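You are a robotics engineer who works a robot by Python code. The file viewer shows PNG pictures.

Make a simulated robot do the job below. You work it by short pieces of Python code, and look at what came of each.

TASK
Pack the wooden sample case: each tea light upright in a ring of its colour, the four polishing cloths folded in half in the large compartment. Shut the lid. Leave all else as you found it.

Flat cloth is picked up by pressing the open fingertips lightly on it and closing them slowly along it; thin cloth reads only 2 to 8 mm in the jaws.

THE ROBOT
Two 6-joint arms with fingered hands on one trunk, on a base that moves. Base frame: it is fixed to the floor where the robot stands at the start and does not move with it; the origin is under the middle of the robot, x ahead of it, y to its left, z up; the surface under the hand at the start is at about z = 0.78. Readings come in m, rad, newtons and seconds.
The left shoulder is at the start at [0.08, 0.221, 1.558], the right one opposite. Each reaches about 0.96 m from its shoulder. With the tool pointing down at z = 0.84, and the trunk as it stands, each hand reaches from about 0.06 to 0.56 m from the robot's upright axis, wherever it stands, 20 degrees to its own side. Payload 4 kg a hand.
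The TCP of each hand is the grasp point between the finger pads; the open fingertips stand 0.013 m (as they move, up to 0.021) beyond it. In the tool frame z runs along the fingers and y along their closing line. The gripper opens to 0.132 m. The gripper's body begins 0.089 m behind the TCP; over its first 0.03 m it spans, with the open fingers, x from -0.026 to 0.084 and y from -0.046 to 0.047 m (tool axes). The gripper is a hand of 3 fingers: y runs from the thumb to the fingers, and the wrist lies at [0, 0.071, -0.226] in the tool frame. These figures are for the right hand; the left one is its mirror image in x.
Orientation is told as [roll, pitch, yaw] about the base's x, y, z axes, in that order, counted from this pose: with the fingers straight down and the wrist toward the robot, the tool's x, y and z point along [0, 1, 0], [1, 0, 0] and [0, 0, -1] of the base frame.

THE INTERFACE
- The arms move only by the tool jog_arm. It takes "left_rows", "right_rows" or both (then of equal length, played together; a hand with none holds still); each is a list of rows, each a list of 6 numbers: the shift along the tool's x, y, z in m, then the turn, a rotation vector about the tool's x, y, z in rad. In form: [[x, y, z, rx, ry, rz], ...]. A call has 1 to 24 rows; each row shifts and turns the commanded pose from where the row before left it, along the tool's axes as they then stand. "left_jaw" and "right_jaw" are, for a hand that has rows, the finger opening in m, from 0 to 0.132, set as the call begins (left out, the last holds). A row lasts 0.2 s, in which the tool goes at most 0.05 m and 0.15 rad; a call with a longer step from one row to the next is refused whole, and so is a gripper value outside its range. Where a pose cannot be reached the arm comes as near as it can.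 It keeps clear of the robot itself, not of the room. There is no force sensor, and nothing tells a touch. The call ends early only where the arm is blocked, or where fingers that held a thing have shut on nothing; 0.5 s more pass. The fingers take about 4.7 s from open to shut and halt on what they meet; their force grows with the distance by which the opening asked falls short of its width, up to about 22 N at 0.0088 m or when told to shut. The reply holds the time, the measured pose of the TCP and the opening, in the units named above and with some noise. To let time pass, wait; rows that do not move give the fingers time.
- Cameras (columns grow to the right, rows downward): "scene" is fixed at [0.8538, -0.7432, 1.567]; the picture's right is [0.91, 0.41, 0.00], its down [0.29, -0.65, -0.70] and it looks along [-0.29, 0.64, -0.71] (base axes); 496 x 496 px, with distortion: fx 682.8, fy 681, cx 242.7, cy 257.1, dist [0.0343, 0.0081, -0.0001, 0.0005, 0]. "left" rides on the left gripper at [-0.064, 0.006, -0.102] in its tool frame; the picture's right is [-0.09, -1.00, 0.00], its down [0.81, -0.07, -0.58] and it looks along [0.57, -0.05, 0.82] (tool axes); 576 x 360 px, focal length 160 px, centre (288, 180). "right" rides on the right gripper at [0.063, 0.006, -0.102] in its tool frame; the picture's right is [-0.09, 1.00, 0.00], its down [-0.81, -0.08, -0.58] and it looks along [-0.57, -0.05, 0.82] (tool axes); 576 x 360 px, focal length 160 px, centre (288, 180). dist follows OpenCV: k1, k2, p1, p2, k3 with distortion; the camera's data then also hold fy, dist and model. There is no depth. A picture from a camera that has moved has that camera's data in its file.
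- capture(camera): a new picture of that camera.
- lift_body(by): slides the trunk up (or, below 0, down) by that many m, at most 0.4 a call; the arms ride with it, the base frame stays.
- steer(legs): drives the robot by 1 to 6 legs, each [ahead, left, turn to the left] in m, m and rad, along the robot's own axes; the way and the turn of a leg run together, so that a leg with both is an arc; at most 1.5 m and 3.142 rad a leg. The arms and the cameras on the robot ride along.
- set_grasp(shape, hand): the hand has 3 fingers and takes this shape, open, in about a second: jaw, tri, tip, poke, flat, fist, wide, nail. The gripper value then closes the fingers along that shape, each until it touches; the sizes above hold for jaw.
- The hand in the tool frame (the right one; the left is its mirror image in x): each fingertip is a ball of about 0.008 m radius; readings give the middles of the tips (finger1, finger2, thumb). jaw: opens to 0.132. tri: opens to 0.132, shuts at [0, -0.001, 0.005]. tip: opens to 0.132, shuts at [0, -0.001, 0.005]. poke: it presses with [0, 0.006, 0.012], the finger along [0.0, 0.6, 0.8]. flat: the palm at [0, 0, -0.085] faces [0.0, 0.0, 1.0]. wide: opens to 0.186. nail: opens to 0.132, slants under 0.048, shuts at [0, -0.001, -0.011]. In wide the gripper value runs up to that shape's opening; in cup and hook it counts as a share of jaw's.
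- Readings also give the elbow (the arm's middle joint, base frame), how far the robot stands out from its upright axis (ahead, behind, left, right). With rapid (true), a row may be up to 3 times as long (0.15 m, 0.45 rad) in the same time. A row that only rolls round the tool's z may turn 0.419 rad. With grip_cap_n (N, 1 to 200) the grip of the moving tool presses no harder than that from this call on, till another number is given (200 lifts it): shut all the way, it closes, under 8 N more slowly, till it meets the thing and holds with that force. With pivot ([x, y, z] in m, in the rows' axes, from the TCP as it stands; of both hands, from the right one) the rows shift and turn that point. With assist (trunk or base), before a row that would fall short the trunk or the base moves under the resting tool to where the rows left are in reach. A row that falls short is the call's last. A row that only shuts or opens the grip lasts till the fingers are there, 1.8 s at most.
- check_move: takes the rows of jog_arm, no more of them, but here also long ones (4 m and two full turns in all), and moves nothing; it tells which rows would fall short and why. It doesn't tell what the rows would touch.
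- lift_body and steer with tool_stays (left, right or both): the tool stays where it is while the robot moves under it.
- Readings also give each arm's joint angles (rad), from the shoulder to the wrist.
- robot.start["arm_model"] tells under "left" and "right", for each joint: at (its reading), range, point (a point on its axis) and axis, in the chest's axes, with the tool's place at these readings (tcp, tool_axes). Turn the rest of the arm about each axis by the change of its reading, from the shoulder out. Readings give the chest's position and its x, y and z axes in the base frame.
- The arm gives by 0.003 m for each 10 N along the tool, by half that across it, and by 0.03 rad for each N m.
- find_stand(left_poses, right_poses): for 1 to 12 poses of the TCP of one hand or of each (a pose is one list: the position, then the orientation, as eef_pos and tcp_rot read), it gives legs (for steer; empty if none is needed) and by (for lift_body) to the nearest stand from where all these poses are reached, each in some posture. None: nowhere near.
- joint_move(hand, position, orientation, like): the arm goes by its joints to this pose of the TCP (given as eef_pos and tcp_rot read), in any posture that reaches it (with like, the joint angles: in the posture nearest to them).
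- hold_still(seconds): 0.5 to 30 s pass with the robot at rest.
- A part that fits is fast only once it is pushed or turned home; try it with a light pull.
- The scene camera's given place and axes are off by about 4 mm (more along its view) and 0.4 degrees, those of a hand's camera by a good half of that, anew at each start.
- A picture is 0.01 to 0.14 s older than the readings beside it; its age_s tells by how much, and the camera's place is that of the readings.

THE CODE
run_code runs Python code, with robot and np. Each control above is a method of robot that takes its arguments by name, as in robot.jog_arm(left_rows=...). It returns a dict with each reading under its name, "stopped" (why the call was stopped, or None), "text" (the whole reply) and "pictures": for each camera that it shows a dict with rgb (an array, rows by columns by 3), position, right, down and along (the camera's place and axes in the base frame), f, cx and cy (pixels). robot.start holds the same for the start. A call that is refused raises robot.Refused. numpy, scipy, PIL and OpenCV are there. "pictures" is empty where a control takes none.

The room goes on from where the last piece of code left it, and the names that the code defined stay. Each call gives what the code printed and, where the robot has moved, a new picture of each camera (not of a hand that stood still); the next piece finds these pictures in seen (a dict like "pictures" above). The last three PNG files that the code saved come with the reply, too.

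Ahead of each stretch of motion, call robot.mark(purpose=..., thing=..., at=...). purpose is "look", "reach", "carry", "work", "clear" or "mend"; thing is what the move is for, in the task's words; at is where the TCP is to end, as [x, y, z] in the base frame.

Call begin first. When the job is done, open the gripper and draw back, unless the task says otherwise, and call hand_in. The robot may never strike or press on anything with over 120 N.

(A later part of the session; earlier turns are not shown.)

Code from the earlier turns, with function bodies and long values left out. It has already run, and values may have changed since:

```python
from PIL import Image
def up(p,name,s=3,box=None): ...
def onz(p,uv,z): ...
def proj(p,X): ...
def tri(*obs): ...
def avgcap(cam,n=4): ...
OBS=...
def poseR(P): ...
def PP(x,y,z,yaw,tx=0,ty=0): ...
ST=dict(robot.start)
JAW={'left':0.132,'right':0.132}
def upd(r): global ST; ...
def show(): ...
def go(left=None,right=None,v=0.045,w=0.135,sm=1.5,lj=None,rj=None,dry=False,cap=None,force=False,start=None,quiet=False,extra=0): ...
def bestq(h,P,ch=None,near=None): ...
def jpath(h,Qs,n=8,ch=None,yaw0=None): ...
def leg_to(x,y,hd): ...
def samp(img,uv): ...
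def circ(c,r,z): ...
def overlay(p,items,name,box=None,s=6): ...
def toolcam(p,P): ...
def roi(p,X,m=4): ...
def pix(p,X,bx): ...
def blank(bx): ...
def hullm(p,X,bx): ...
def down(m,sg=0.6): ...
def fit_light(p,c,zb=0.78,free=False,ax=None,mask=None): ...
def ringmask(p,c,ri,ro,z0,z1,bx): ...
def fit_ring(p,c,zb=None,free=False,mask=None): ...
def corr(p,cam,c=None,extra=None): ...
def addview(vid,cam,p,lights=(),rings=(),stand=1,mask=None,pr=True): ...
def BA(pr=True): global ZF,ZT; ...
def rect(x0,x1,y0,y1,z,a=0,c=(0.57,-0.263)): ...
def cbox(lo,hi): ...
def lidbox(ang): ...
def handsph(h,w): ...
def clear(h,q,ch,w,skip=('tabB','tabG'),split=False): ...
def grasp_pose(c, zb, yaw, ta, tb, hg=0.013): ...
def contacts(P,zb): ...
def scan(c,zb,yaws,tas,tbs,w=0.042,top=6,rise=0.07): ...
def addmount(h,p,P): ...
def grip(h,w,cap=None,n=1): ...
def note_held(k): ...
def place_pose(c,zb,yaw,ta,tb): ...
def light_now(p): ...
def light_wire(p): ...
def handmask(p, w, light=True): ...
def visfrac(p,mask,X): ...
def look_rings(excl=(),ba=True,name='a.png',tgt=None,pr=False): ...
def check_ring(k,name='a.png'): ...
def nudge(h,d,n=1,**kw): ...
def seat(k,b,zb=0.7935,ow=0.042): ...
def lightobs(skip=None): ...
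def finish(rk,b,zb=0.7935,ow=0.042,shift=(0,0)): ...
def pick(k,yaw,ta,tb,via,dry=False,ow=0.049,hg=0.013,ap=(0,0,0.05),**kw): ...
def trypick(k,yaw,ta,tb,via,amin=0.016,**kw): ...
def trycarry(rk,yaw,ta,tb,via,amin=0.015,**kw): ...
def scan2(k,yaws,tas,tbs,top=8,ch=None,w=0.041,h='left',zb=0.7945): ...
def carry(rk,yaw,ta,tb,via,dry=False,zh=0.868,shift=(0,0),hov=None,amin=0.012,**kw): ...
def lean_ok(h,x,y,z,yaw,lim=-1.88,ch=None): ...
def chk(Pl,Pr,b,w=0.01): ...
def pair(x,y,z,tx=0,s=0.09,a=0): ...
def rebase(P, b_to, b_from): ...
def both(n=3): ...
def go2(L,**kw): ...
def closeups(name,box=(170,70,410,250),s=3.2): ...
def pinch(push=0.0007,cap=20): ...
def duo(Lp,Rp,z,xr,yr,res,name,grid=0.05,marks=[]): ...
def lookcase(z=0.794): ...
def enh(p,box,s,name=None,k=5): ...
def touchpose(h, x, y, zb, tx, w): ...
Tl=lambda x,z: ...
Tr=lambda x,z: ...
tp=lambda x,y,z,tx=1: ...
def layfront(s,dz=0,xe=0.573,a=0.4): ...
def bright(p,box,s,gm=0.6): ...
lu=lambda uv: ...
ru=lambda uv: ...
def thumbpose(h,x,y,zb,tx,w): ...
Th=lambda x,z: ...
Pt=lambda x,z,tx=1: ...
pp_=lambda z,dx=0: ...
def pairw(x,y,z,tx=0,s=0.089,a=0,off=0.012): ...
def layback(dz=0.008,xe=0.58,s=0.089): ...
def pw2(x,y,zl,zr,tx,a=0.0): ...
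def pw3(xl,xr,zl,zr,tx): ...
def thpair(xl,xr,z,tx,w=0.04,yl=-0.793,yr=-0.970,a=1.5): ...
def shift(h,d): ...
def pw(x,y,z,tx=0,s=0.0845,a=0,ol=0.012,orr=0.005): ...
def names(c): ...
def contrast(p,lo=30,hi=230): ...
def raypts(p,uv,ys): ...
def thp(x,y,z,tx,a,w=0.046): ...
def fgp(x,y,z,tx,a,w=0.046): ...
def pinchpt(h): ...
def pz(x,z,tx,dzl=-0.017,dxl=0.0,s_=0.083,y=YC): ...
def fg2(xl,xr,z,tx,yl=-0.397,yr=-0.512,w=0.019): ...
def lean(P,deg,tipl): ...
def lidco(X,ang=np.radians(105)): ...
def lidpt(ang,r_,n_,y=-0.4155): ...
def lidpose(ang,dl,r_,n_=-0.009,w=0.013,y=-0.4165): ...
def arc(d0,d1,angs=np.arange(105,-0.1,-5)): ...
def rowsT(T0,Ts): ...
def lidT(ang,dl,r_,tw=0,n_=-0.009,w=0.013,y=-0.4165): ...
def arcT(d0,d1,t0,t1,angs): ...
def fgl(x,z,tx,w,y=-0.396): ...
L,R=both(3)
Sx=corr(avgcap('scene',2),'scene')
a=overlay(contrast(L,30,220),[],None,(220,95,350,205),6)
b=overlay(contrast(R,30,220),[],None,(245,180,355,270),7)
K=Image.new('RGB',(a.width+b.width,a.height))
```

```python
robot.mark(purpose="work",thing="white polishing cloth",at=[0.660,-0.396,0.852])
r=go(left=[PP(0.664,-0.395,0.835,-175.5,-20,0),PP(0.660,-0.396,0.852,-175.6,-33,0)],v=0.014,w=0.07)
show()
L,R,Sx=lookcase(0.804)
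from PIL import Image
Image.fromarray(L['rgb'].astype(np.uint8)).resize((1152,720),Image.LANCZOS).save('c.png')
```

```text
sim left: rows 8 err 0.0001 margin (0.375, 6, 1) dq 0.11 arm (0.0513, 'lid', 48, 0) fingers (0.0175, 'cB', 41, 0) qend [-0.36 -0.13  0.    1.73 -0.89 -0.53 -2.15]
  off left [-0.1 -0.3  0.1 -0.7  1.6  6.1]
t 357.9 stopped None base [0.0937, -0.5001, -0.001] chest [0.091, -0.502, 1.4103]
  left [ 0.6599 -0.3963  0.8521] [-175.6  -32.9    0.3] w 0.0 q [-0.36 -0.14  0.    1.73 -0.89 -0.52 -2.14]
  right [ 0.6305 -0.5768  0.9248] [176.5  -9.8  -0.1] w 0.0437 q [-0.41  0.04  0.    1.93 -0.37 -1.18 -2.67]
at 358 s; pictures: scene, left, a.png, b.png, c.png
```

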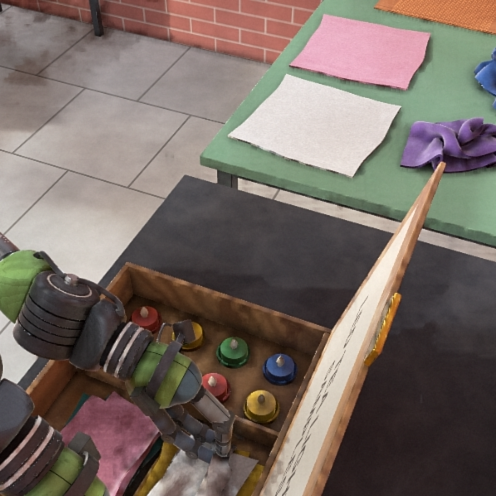

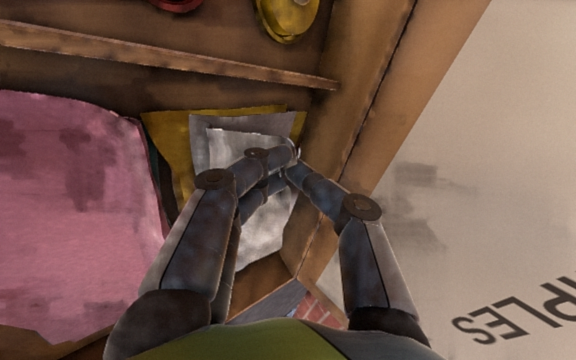

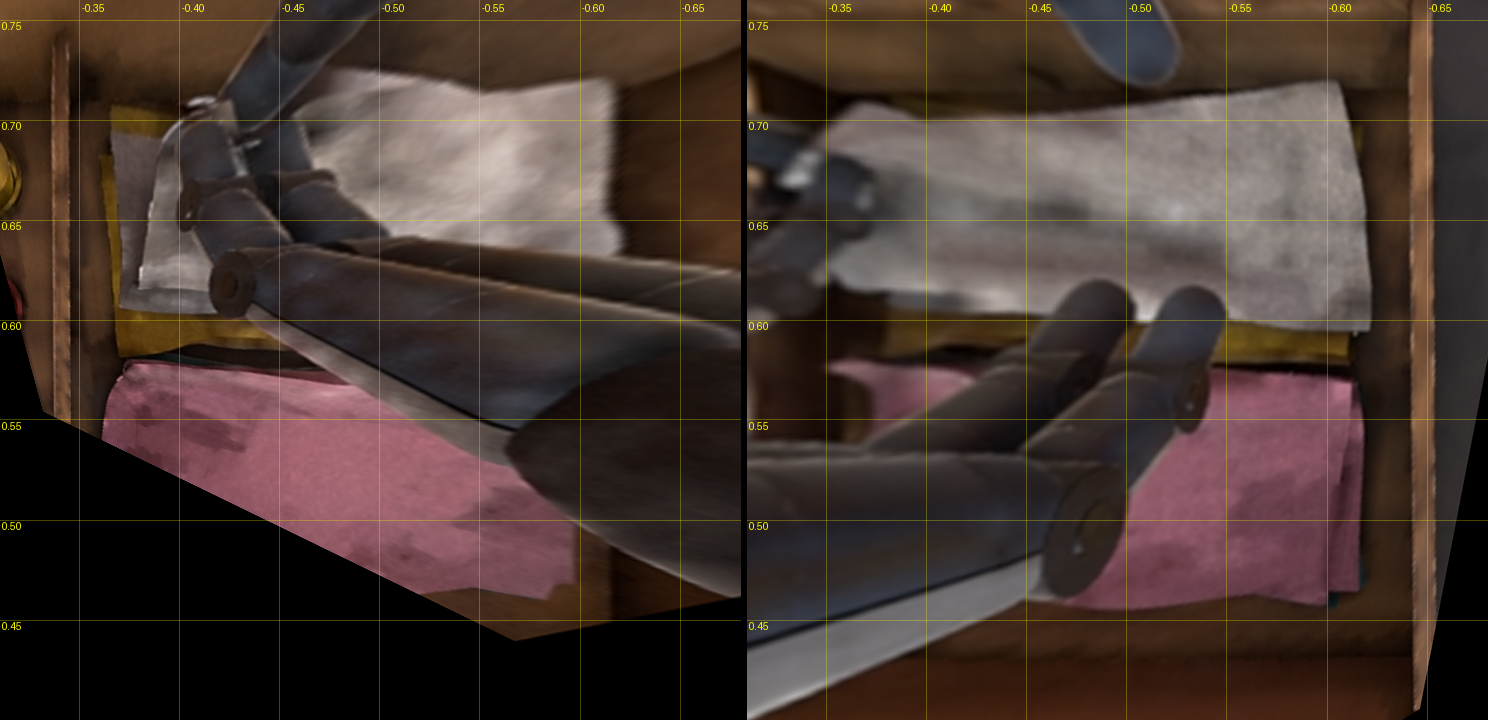

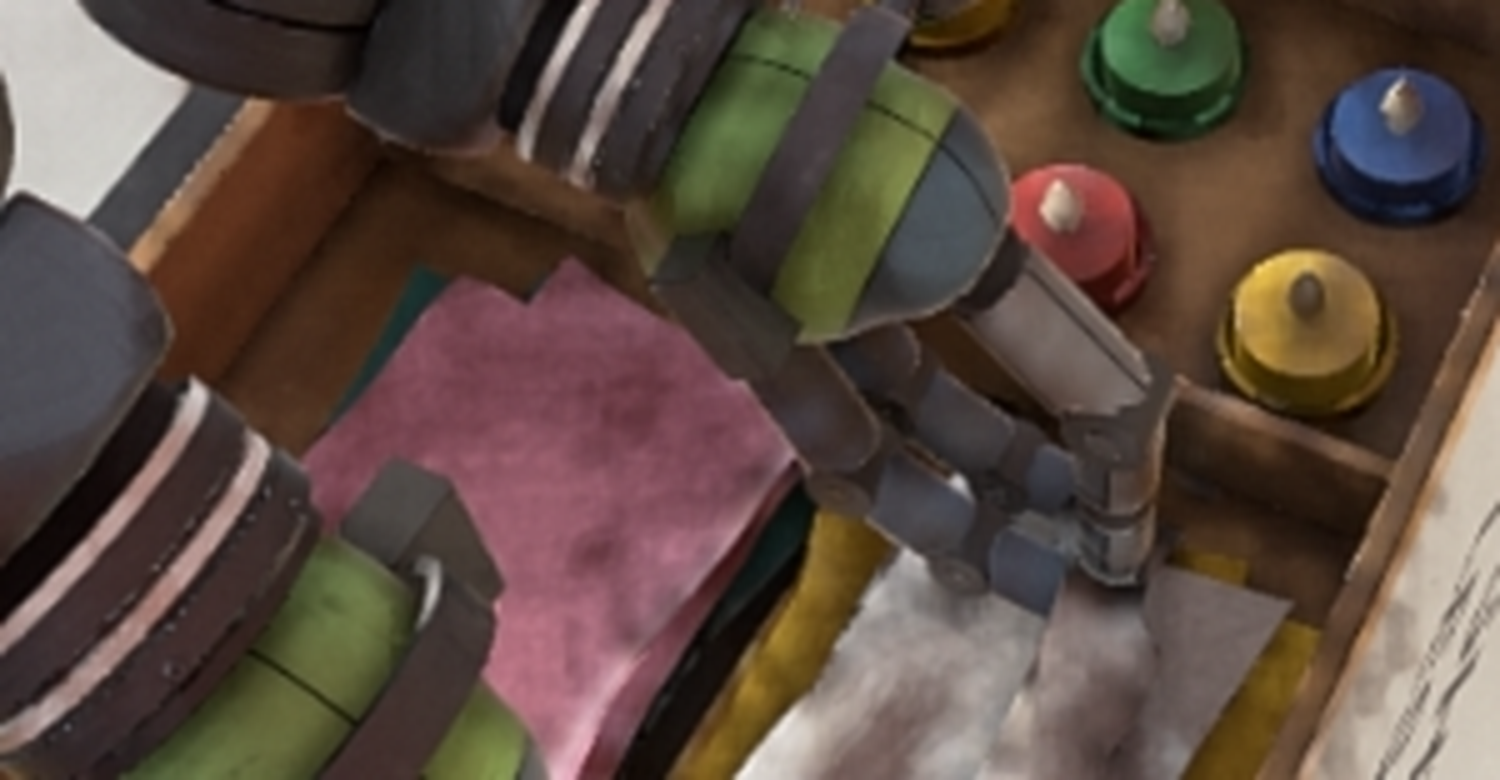

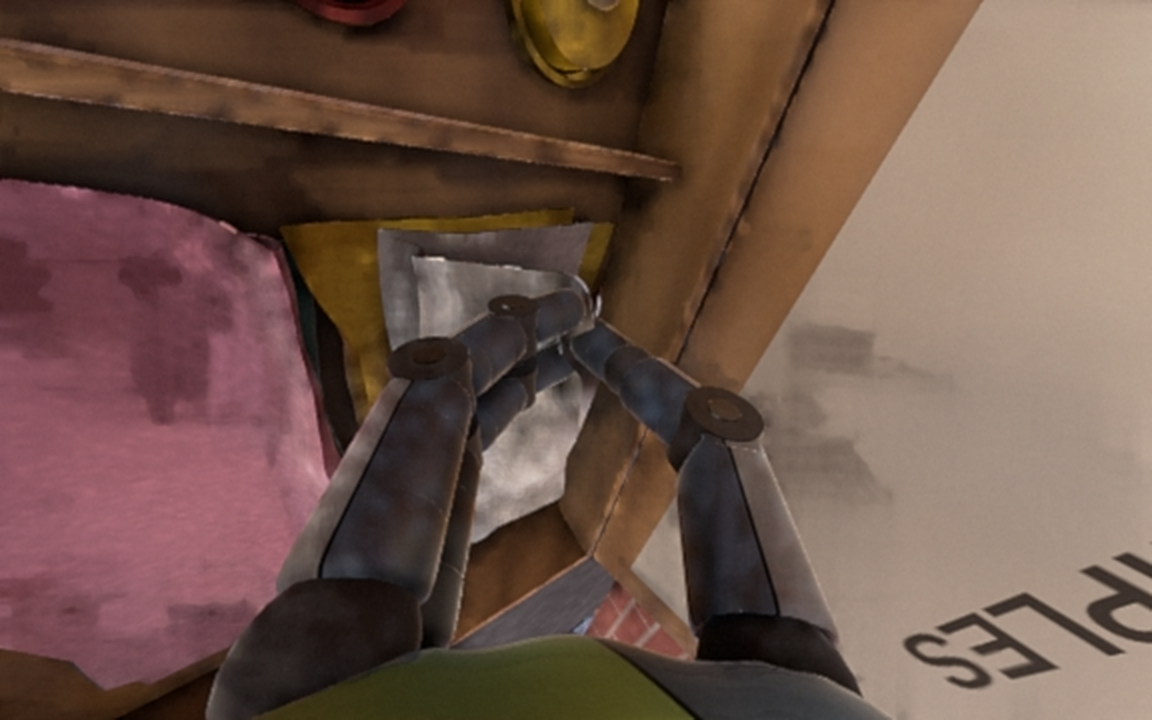

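```python
robot.mark(purpose="clear",thing="white polishing cloth",at=[0.635,-0.40,0.92])
grip('left',0.022)
r=go(left=[PP(0.652,-0.397,0.875,-175.6,-31,0),PP(0.635,-0.40,0.92,-175.6,-18,0)],v=0.022,w=0.08,lj=0.036)
show()
L,R,Sx=lookcase(0.804)
Image.fromarray(L['rgb'].astype(np.uint8)).resize((1152,720),Image.LANCZOS).save('c.png')
```

```text
grip [0.0229] None 359.0
 sim left: rows 6 err 0.0001 margin (0.362, 6, 6) dq 0.13 arm (0.0953, 'div', 50, 0) fingers (0.0289, 'cB', 32, 0) qend [-0.35 -0.06  0.    1.97 -0.42 -0.99 -2.64]
  off left [ 0.7  0.1  0.4  0.2  1.3 -1.8]
t 360.7 stopped None base [0.0937, -0.5001, -0.001] chest [0.091, -0.5021, 1.4103]
  left [ 0.6357 -0.3999  0.9204] [-175.6  -17.9   -0.1] w 0.0364 q [-0.36 -0.06  0.    1.98 -0.43 -0.99 -2.64]
  right [ 0.6305 -0.5769  0.9248] [176.5  -9.8  -0.1] w 0.0437 q [-0.41  0.04  0.    1.93 -0.37 -1.18 -2.67]
at 361 s; pictures: scene, left, a.png, b.png, c.png
```

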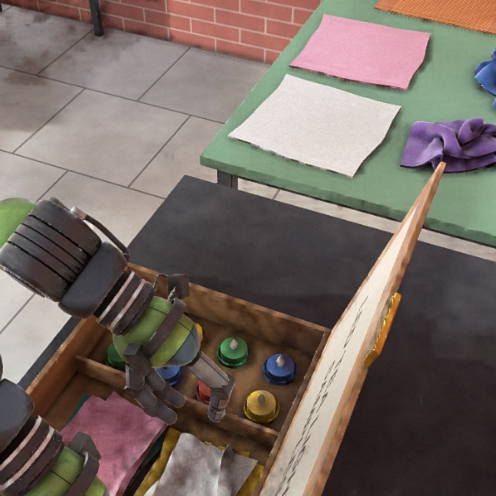

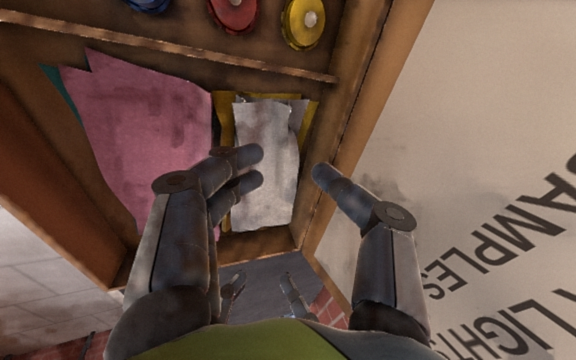

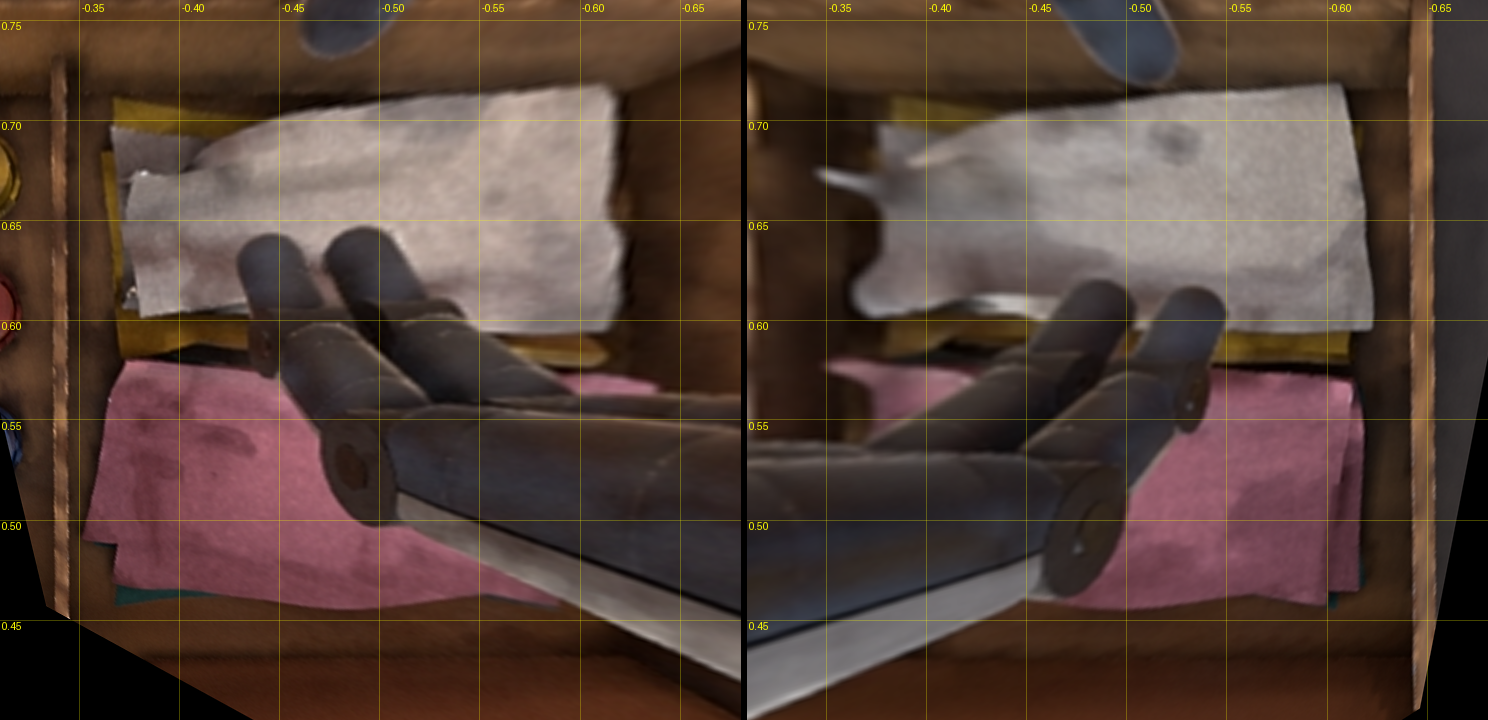

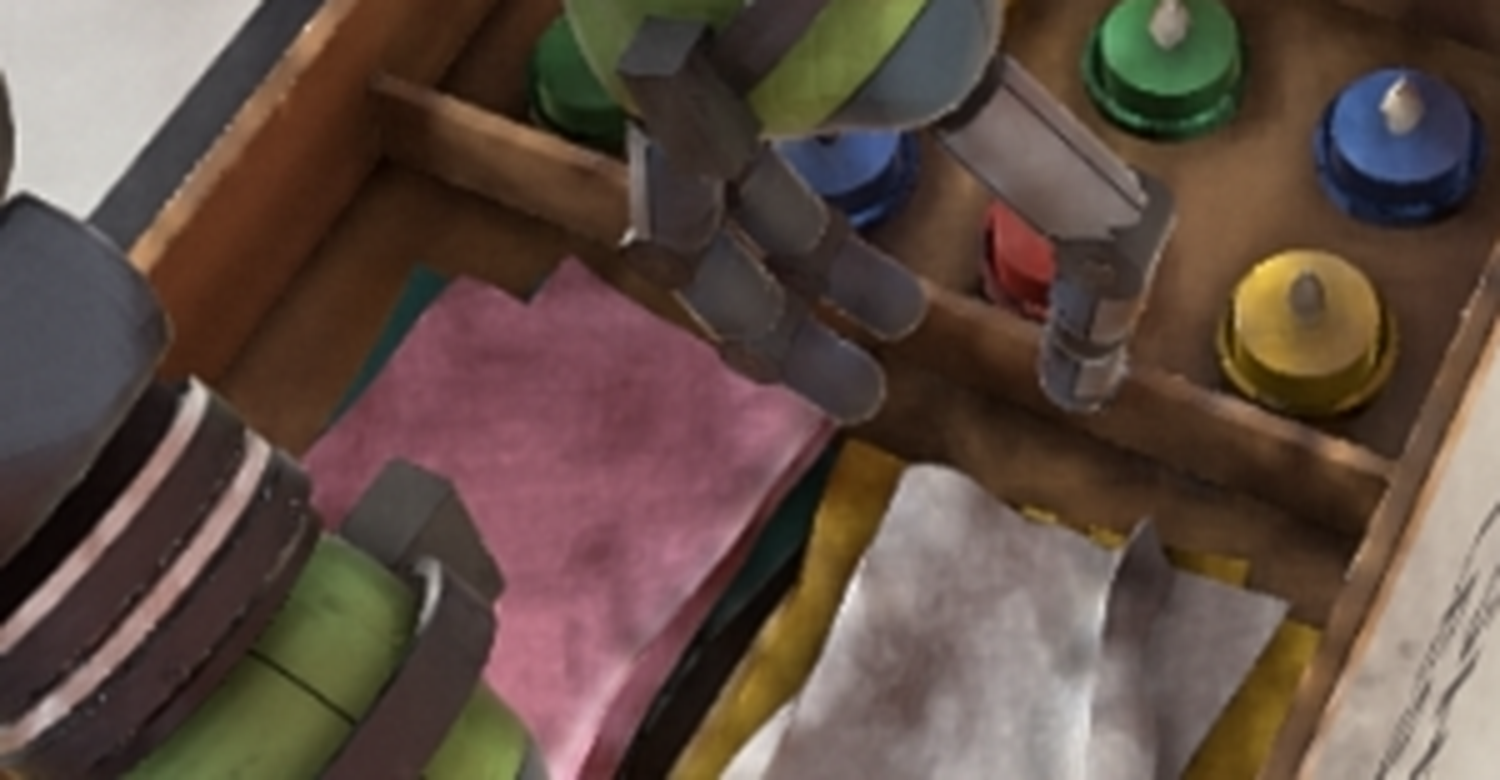

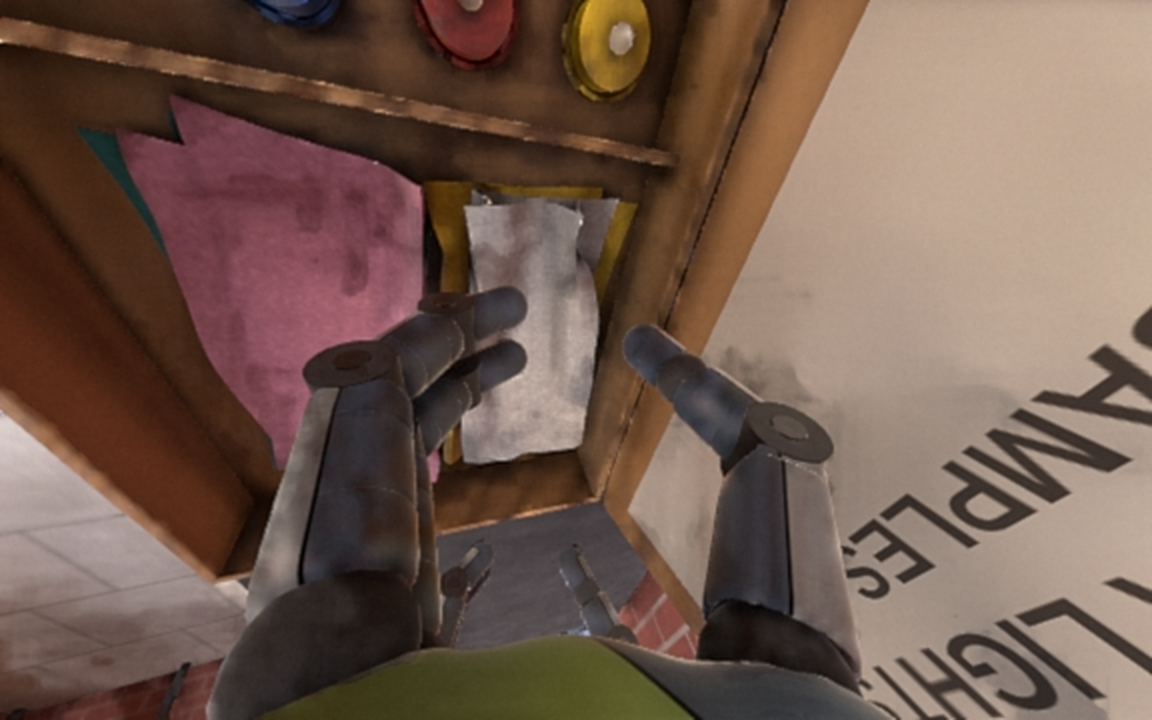

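```python
L,R=both(4)
Sx=corr(avgcap('scene',4),'scene')
for nm,C in (('L',L),('R',R),('S',Sx)):
    print(nm, C['position'], [proj(C,np.array(p)) for p in ([0.672,-0.38,0.83],[0.70,-0.367,0.80])])
```

```text
L [ 0.5948 -0.3365  1.0127] [array([[295.9724, 114.8087]]), array([[309.5651, 100.2076]])]
R [ 0.6012 -0.6388  1.024 ] [array([[289.6128, 227.9873]]), array([[280.3053, 219.9664]])]
S [ 0.8511 -0.747   1.5733] [array([[231.7758, 446.4417]]), array([[257.2825, 458.3703]])]
at 361 s; pictures: none, as the robot has not moved
```

```python
a=overlay(contrast(L,10,200),[],None,(225,80,335,160),8)
b=overlay(contrast(R,10,200),[],None,(255,190,345,260),9)
c=overlay(contrast(Sx,10,220),[],None,(165,420,275,496),9)
a.save('a.png');b.save('b.png');c.save('c.png')
```

```text
at 361 s; pictures: a.png, b.png, c.png
```

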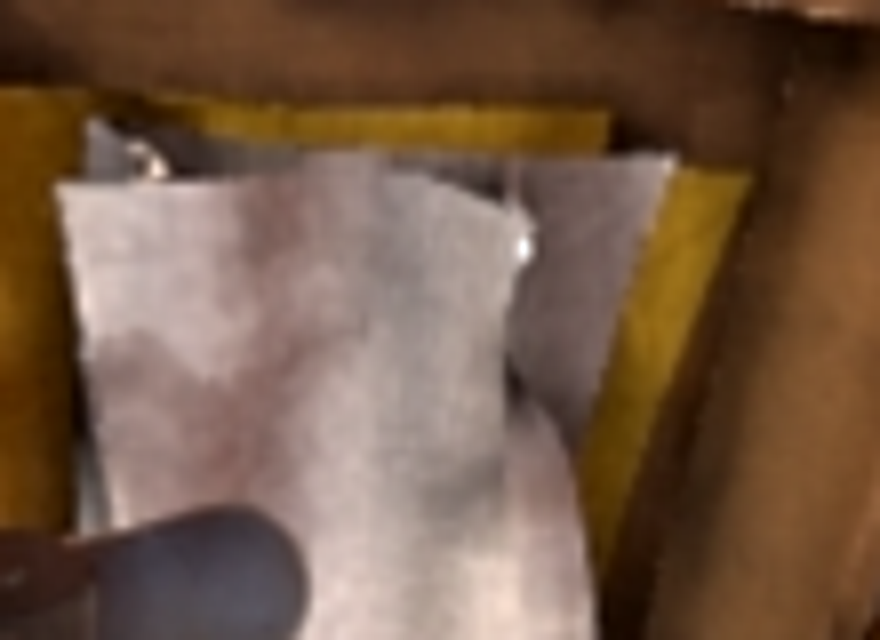

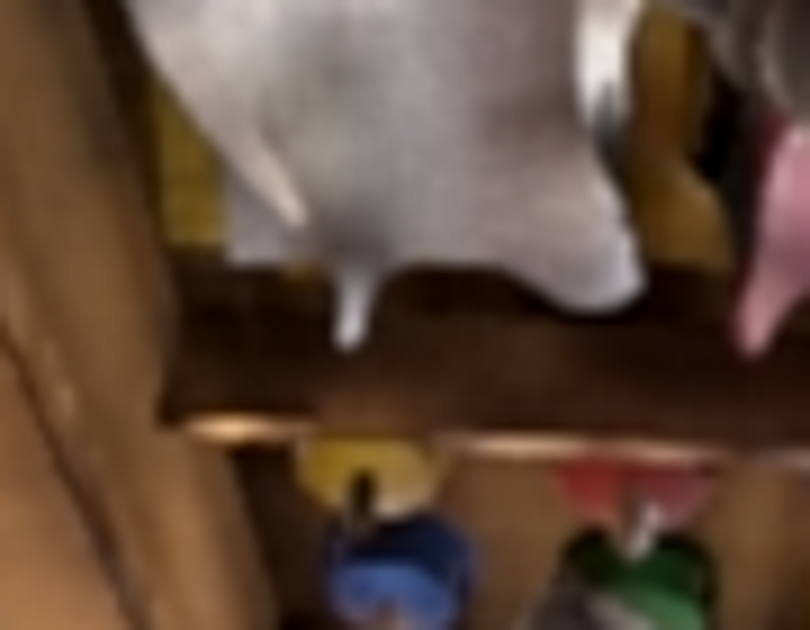

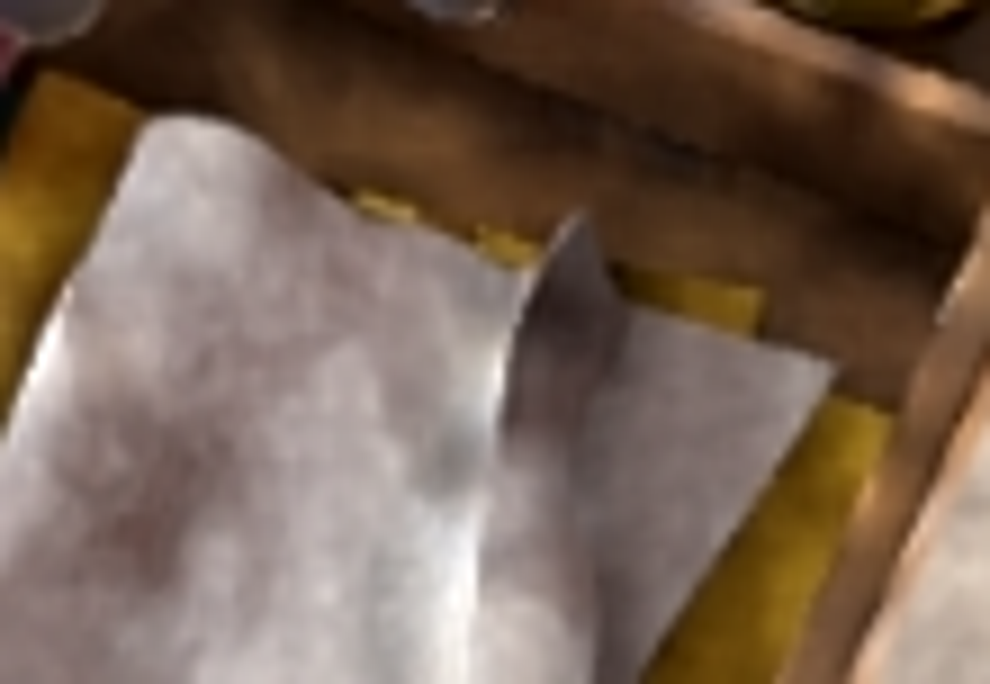

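```python
def px(x,y,b,s_): return (b[0]+(x+0.5)/s_-0.5,b[1]+(y+0.5)/s_-0.5)
bL,bR,bS=(225,80),(255,190),(165,420)
print('ridge top',tri((L,px(525,240,bL,8)),(R,px(348,348,bR,9)),(Sx,px(582,208,bS,9))))
print('FL',tri((L,px(512,160,bL,8)),(Sx,px(628,300,bS,9))))
print('NL',tri((L,px(678,157,bL,8)),(R,px(230,262,bR,9)),(Sx,px(835,368,bS,9))))
print('fold top',tri((L,px(57,187,bL,8)),(R,px(640,285,bR,9)),(Sx,px(150,120,bS,9))))
print('valley',tri((L,px(400,172,bL,8)),(R,px(420,265,bR,9)),(Sx,px(510,268,bS,9))))
print('ridge end',tri((L,px(520,400,bL,8)),(R,px(300,225,bR,9)),(Sx,px(520,430,bS,9))))
```

```text
ridge top (array([ 0.6657, -0.3754,  0.8265]), [0.0007, 0.0002, 0.0006])
FL (array([ 0.6711, -0.3703,  0.7977]), [0.0005, 0.0005])
NL (array([ 0.7009, -0.367 ,  0.7962]), [0.0007, 0.0003, 0.0008])
fold top (array([ 0.6017, -0.3791,  0.8098]), [0.0004, 0.0002, 0.0003])
valley (array([ 0.6532, -0.3733,  0.7998]), [0.0005, 0.001, 0.0013])
ridge end (array([ 0.6722, -0.4032,  0.817 ]), [0.0009, 0.002, 0.0022])
at 361 s; pictures: none, as the robot has not moved
```

```python
P1=PP(0.657,-0.389,0.86,-175.6,-13,0);P2=PP(0.665,-0.388,0.8215,-175.6,-11,0)
_=go(left=[P1,P2],lj=0.026,dry=True)
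for tx in(-30,-40,-48):
    Q1=PP(0.668,-0.388,0.834,-175.6,(tx-11)/2,0);Q2=PP(0.686,-0.388,0.830,-175.6,tx,0);Q3=PP(0.688,-0.388,0.814,-175.6,tx,0)
    _=go(left=[Q1,Q2,Q3],lj=0.0,dry=True,start={'left':P2})
    _=go(left=[PP(0.68,-0.388,0.84,-175.6,tx,0),PP(0.65,-0.39,0.90,-175.6,-25,0)],lj=0.018,dry=True,start={'left':Q3})
```

```text
 sim left: rows 4 err 0.0000 margin (0.342, 6, 2) dq 0.13 arm (0.0563, 'lid', 48, 4) fingers (0.0158, 'cB', 40, 4) qend [-0.28  0.05  0.    1.62 -0.36 -0.84 -2.65]
 sim left: rows 5 err 0.0001 margin (0.374, 6, 1) dq 0.17 arm (0.0563, 'lid', 48, 0) fingers (0.0129, 'cB', 39, 5) qend [-0.31 -0.04  0.    1.55 -0.86 -0.46 -2.17]
 sim left: rows 4 err 0.0001 margin (0.459, 6, 4) dq 0.16 arm (0.0607, 'lights', 53, 0) fingers (0.0062, 'cB', 32, 0) qend [-0.33 -0.1   0.    1.91 -0.52 -0.78 -2.54]
 sim left: rows 6 err 0.0002 margin (0.38, 6, 1) dq 0.37 arm (0.0481, 'lights', 53, 6) fingers (0.0141, 'cB', 32, 6) qend [-0.33 -0.08  0.    1.5  -1.48 -0.38 -1.54]
 sim left: rows 5 err 0.0001 margin (0.459, 6, 5) dq 0.36 arm (0.0481, 'lights', 53, 0) fingers (0.0073, 'cB', 32, 0) qend [-0.33 -0.1   0.    1.91 -0.52 -0.78 -2.54]
 sim left: rows 7 err 0.0002 margin (0.382, 6, 1) dq 0.48 arm (0.0272, 'cF', 60, 7) fingers (0.0145, 'cB', 32, 7) qend [-0.35 -0.1   0.    1.43 -2.01 -0.45 -1.01]
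 sim left: rows 6 err 0.0000 margin (0.459, 6, 6) dq 0.52 arm (0.0272, 'cF', 60, 0) fingers (0.0085, 'cB', 32, 0) qend [-0.33 -0.1   0.    1.91 -0.52 -0.78 -2.54]
at 361 s; pictures: none, as the robot has not moved
```

```python
robot.mark(purpose="mend",thing="white polishing cloth",at=[0.666,-0.388,0.8215])
P2=PP(0.666,-0.388,0.8215,-175.6,-11,0)
r=go(left=[PP(0.659,-0.389,0.86,-175.6,-13,0),P2],lj=0.026,v=0.022)
L0=corr(avgcap('left',1),'left');S0=corr(avgcap('scene',2),'scene')
overlay(L0,[],'a.png',(200,80,400,240),5);overlay(S0,[],'b.png',(140,380,300,496),6)
show()
```

```text
sim left: rows 7 err 0.0001 margin (0.336, 6, 4) dq 0.07 arm (0.0554, 'lid', 48, 7) fingers (0.015, 'cB', 40, 7) qend [-0.28  0.05  0.    1.61 -0.36 -0.84 -2.65]
  off left [-0.   0.6 -0.6  0.3 -0.7  1. ]
t 362.5 stopped None base [0.0937, -0.5001, -0.001] chest [0.0911, -0.502, 1.4103]
  left [ 0.666  -0.3874  0.8209] [-175.6  -11.     0.1] w 0.026 q [-0.28  0.04  0.    1.62 -0.37 -0.83 -2.65]
  right [ 0.6306 -0.5768  0.9248] [176.5  -9.8  -0.1] w 0.0437 q [-0.41  0.04  0.    1.93 -0.37 -1.18 -2.67]
at 362 s; pictures: scene, left, a.png, b.png
```

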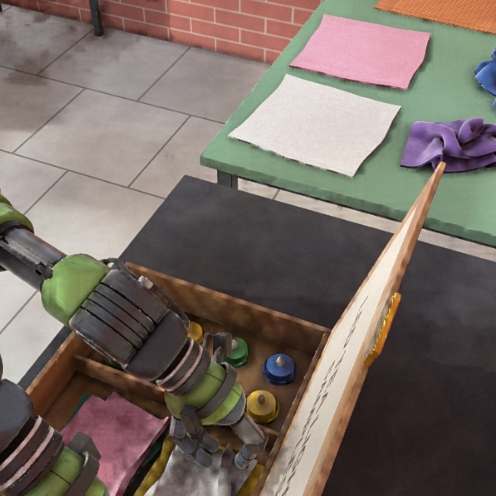

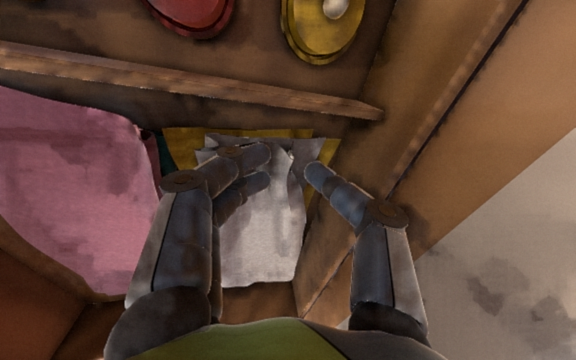

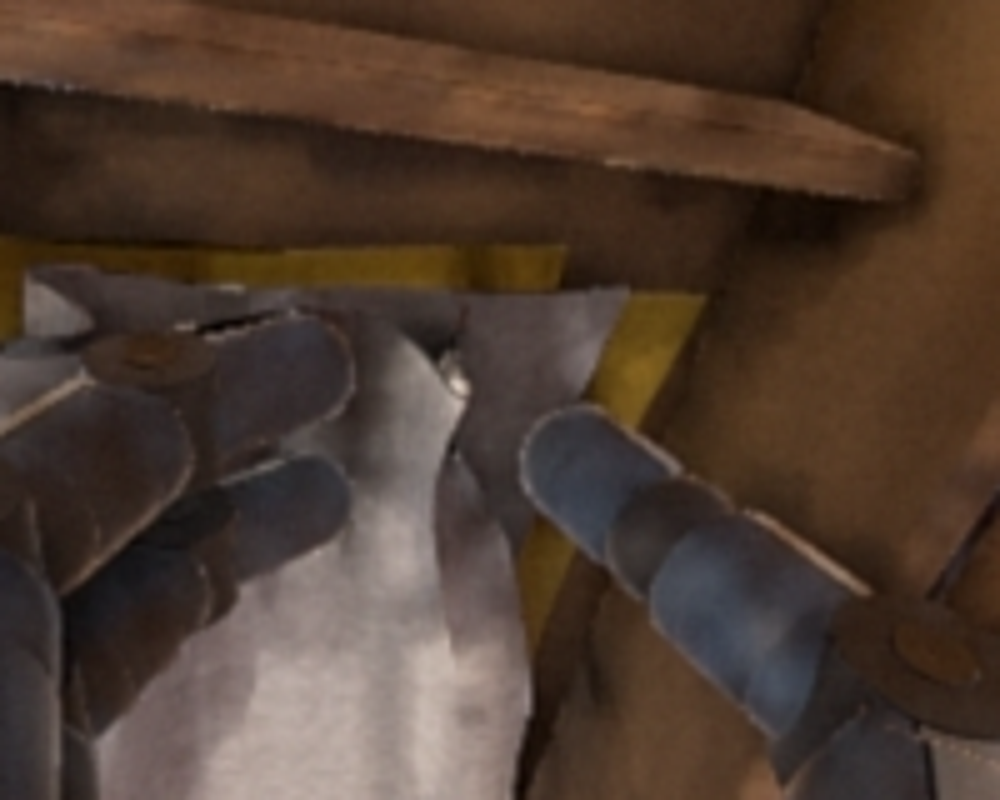

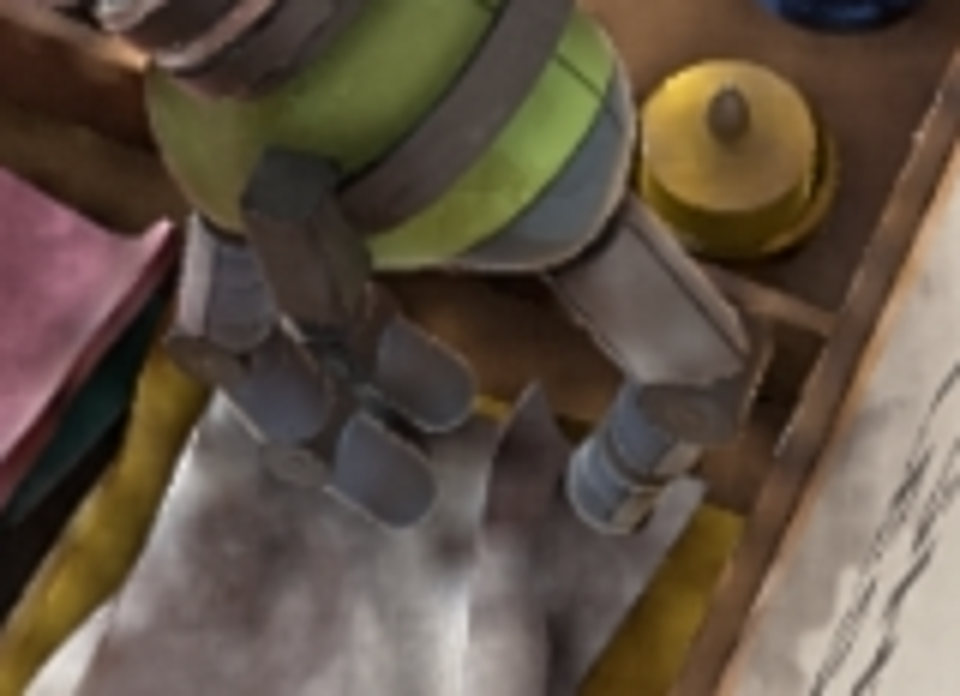

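```python
grip('left',0.0,cap=8)
tx=-35
Q1=PP(0.668,-0.388,0.835,-175.6,-22,0);Q2=PP(0.686,-0.388,0.831,-175.6,tx,0)
r=go(left=[Q1,Q2],v=0.012,w=0.08)
L0=corr(avgcap('left',2),'left');S0=corr(avgcap('scene',2),'scene');R0_=corr(avgcap('right',2),'right')
overlay(L0,[],'a.png',(200,80,400,240),5);overlay(S0,[],'b.png',(140,380,300,496),6);overlay(R0_,[],'c.png',(235,170,365,260),8)
show()
```

```text
grip [0.0] None 364.1
 sim left: rows 7 err 0.0002 margin (0.368, 6, 1) dq 0.18 arm (0.0558, 'lid', 48, 0) fingers (0.016, 'cB', 32, 7) qend [-0.32 -0.08  0.    1.59 -1.03 -0.43 -2.  ]
  off left [-0.6 -0.7  0.1 -6.6  2.1  0.1]
t 366.3 stopped None base [0.0937, -0.5001, -0.001] chest [0.0909, -0.502, 1.4103]
  left [ 0.6854 -0.3887  0.8311] [-176.   -34.9    0. ] w 0.0 q [-0.32 -0.08  0.    1.6  -1.04 -0.42 -2.  ]
  right [ 0.6305 -0.5768  0.9249] [176.5  -9.8  -0.1] w 0.0437 q [-0.41  0.04  0.    1.93 -0.37 -1.18 -2.67]
at 366 s; pictures: scene, left, a.png, b.png, c.png
```

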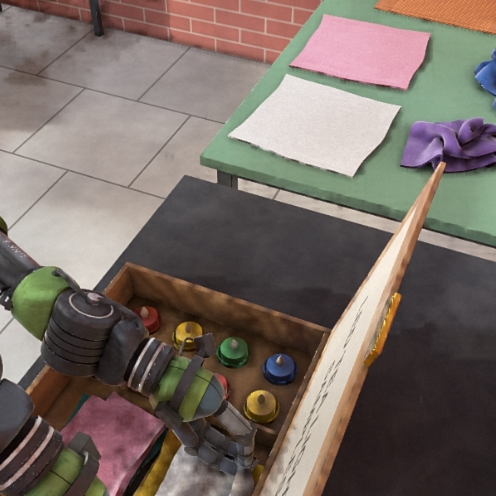

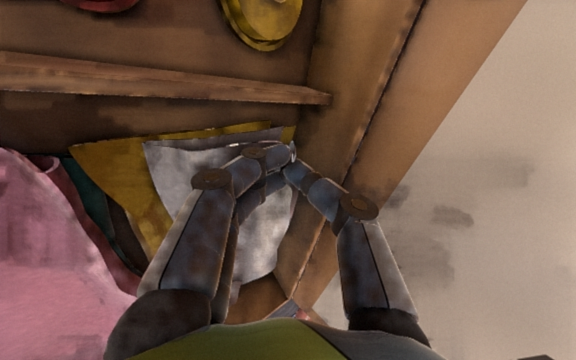

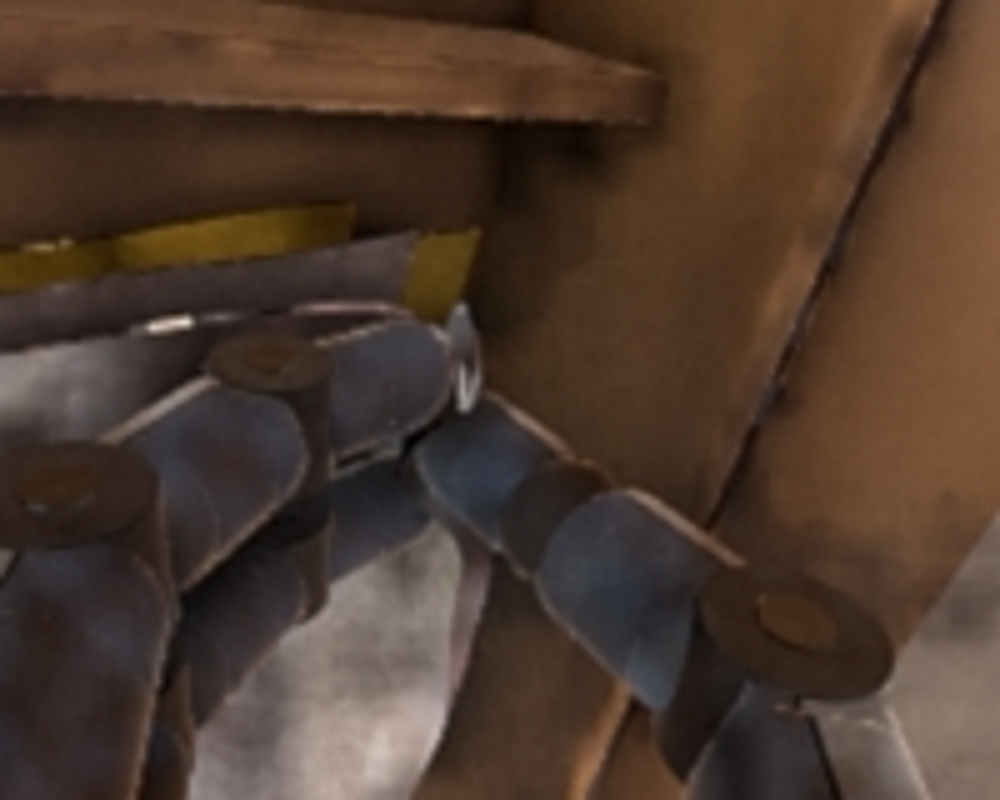

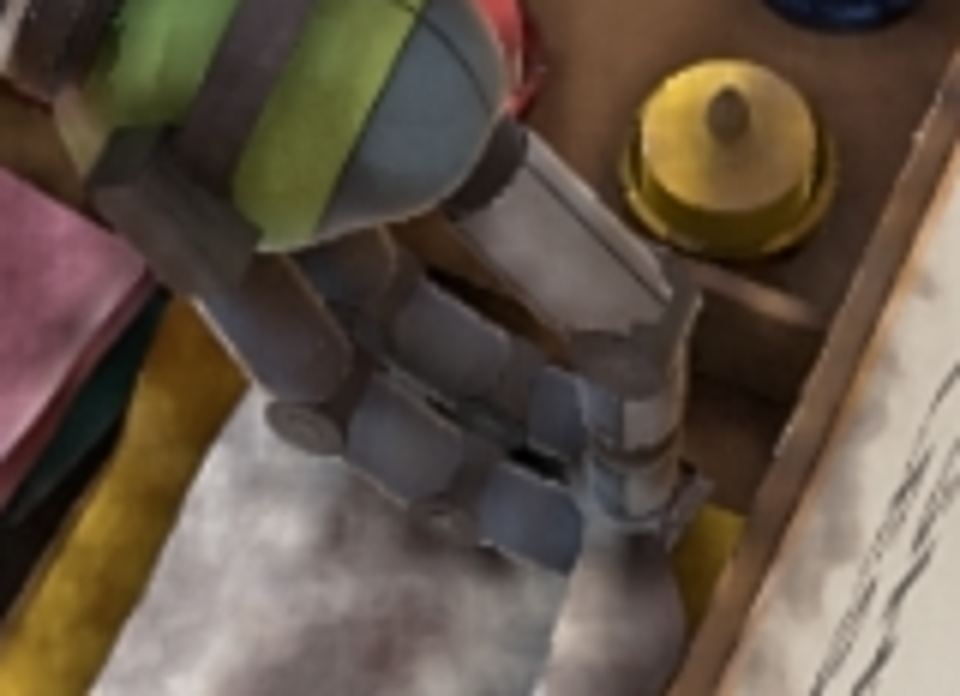

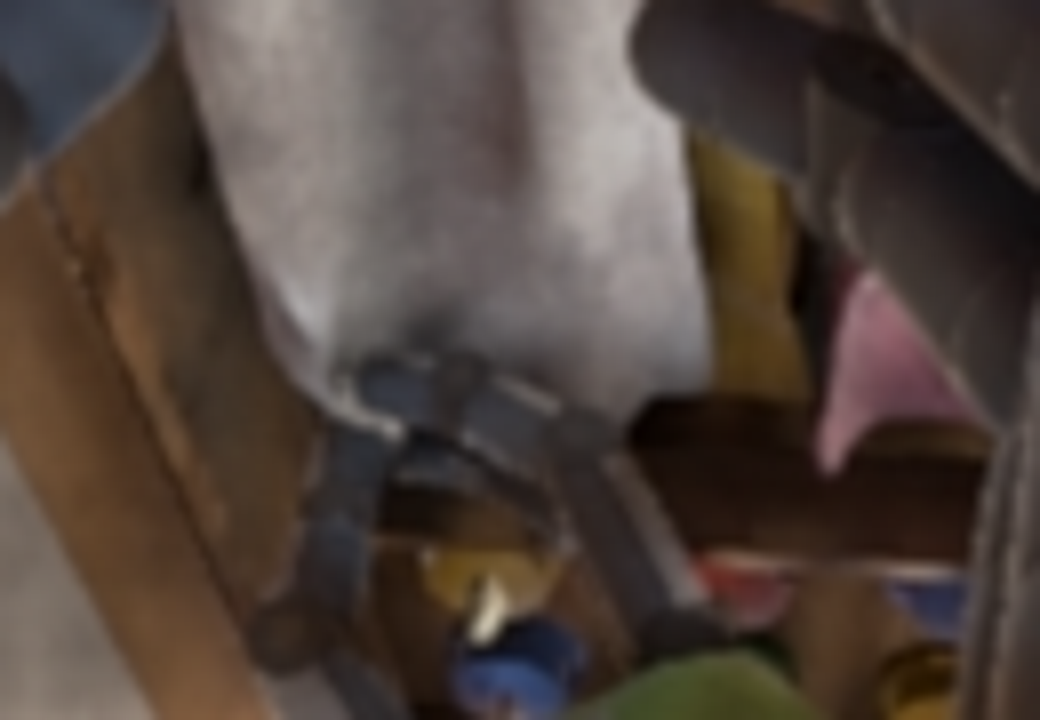

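```python
print('tip',tri((L0,px(460,305,(200,80),5)),(S0,px(690,468,(140,380),6))))
print('NL',tri((L0,px(415,232,(200,80),5)),(S0,px(712,482,(140,380),6))))
Q3=PP(0.687,-0.387,0.816,-175.6,tx,0)
r=go(left=[Q3],v=0.01,w=0.08)
robot.mark(purpose="clear",thing="white polishing cloth",at=[0.64,-0.395,0.915])
grip('left',0.018)
r=go(left=[PP(0.679,-0.388,0.845,-175.6,tx+2,0),PP(0.64,-0.395,0.915,-175.6,-20,0)],v=0.02,w=0.08)
show()
L,R,Sx=lookcase(0.802)
overlay(contrast(L,10,200),[],'c.png',(200,70,350,190),7)
```

```text
tip (array([ 0.6993, -0.3731,  0.8124]), [0.0005, 0.0005])
NL (array([ 0.7009, -0.3665,  0.7958]), [0.0002, 0.0002])
 sim left: rows 4 err 0.0001 margin (0.976, 3, 1) dq 0.04 arm (0.0567, 'lights', 53, 4) fingers (0.015, 'cB', 32, 4) qend [-0.32 -0.07  0.    1.54 -1.12 -0.4  -1.91]
  off left [ 0.3  0.4  1.   4.5 -2.5  0.8]
grip [0.0185] None 368.6
 sim left: rows 7 err 0.0001 margin (0.377, 6, 7) dq 0.17 arm (0.0571, 'lights', 53, 0) fingers (0.0073, 'cB', 32, 0) qend [-0.34 -0.07  0.    1.96 -0.44 -0.93 -2.63]
  off left [-0.6 -0.2 -0.5 -1.5  0.8  2.6]
t 370.4 stopped None base [0.0937, -0.5001, -0.001] chest [0.0909, -0.502, 1.4103]
  left [ 0.6394 -0.3952  0.9145] [-175.7  -20.     0.1] w 0.0182 q [-0.34 -0.08  0.    1.96 -0.44 -0.92 -2.62]
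  right [ 0.6305 -0.5768  0.9249] [176.5  -9.8  -0.1] w 0.0437 q [-0.41  0.04  0.    1.93 -0.37 -1.18 -2.67]
at 370 s; pictures: scene, left, a.png, b.png, c.png
```

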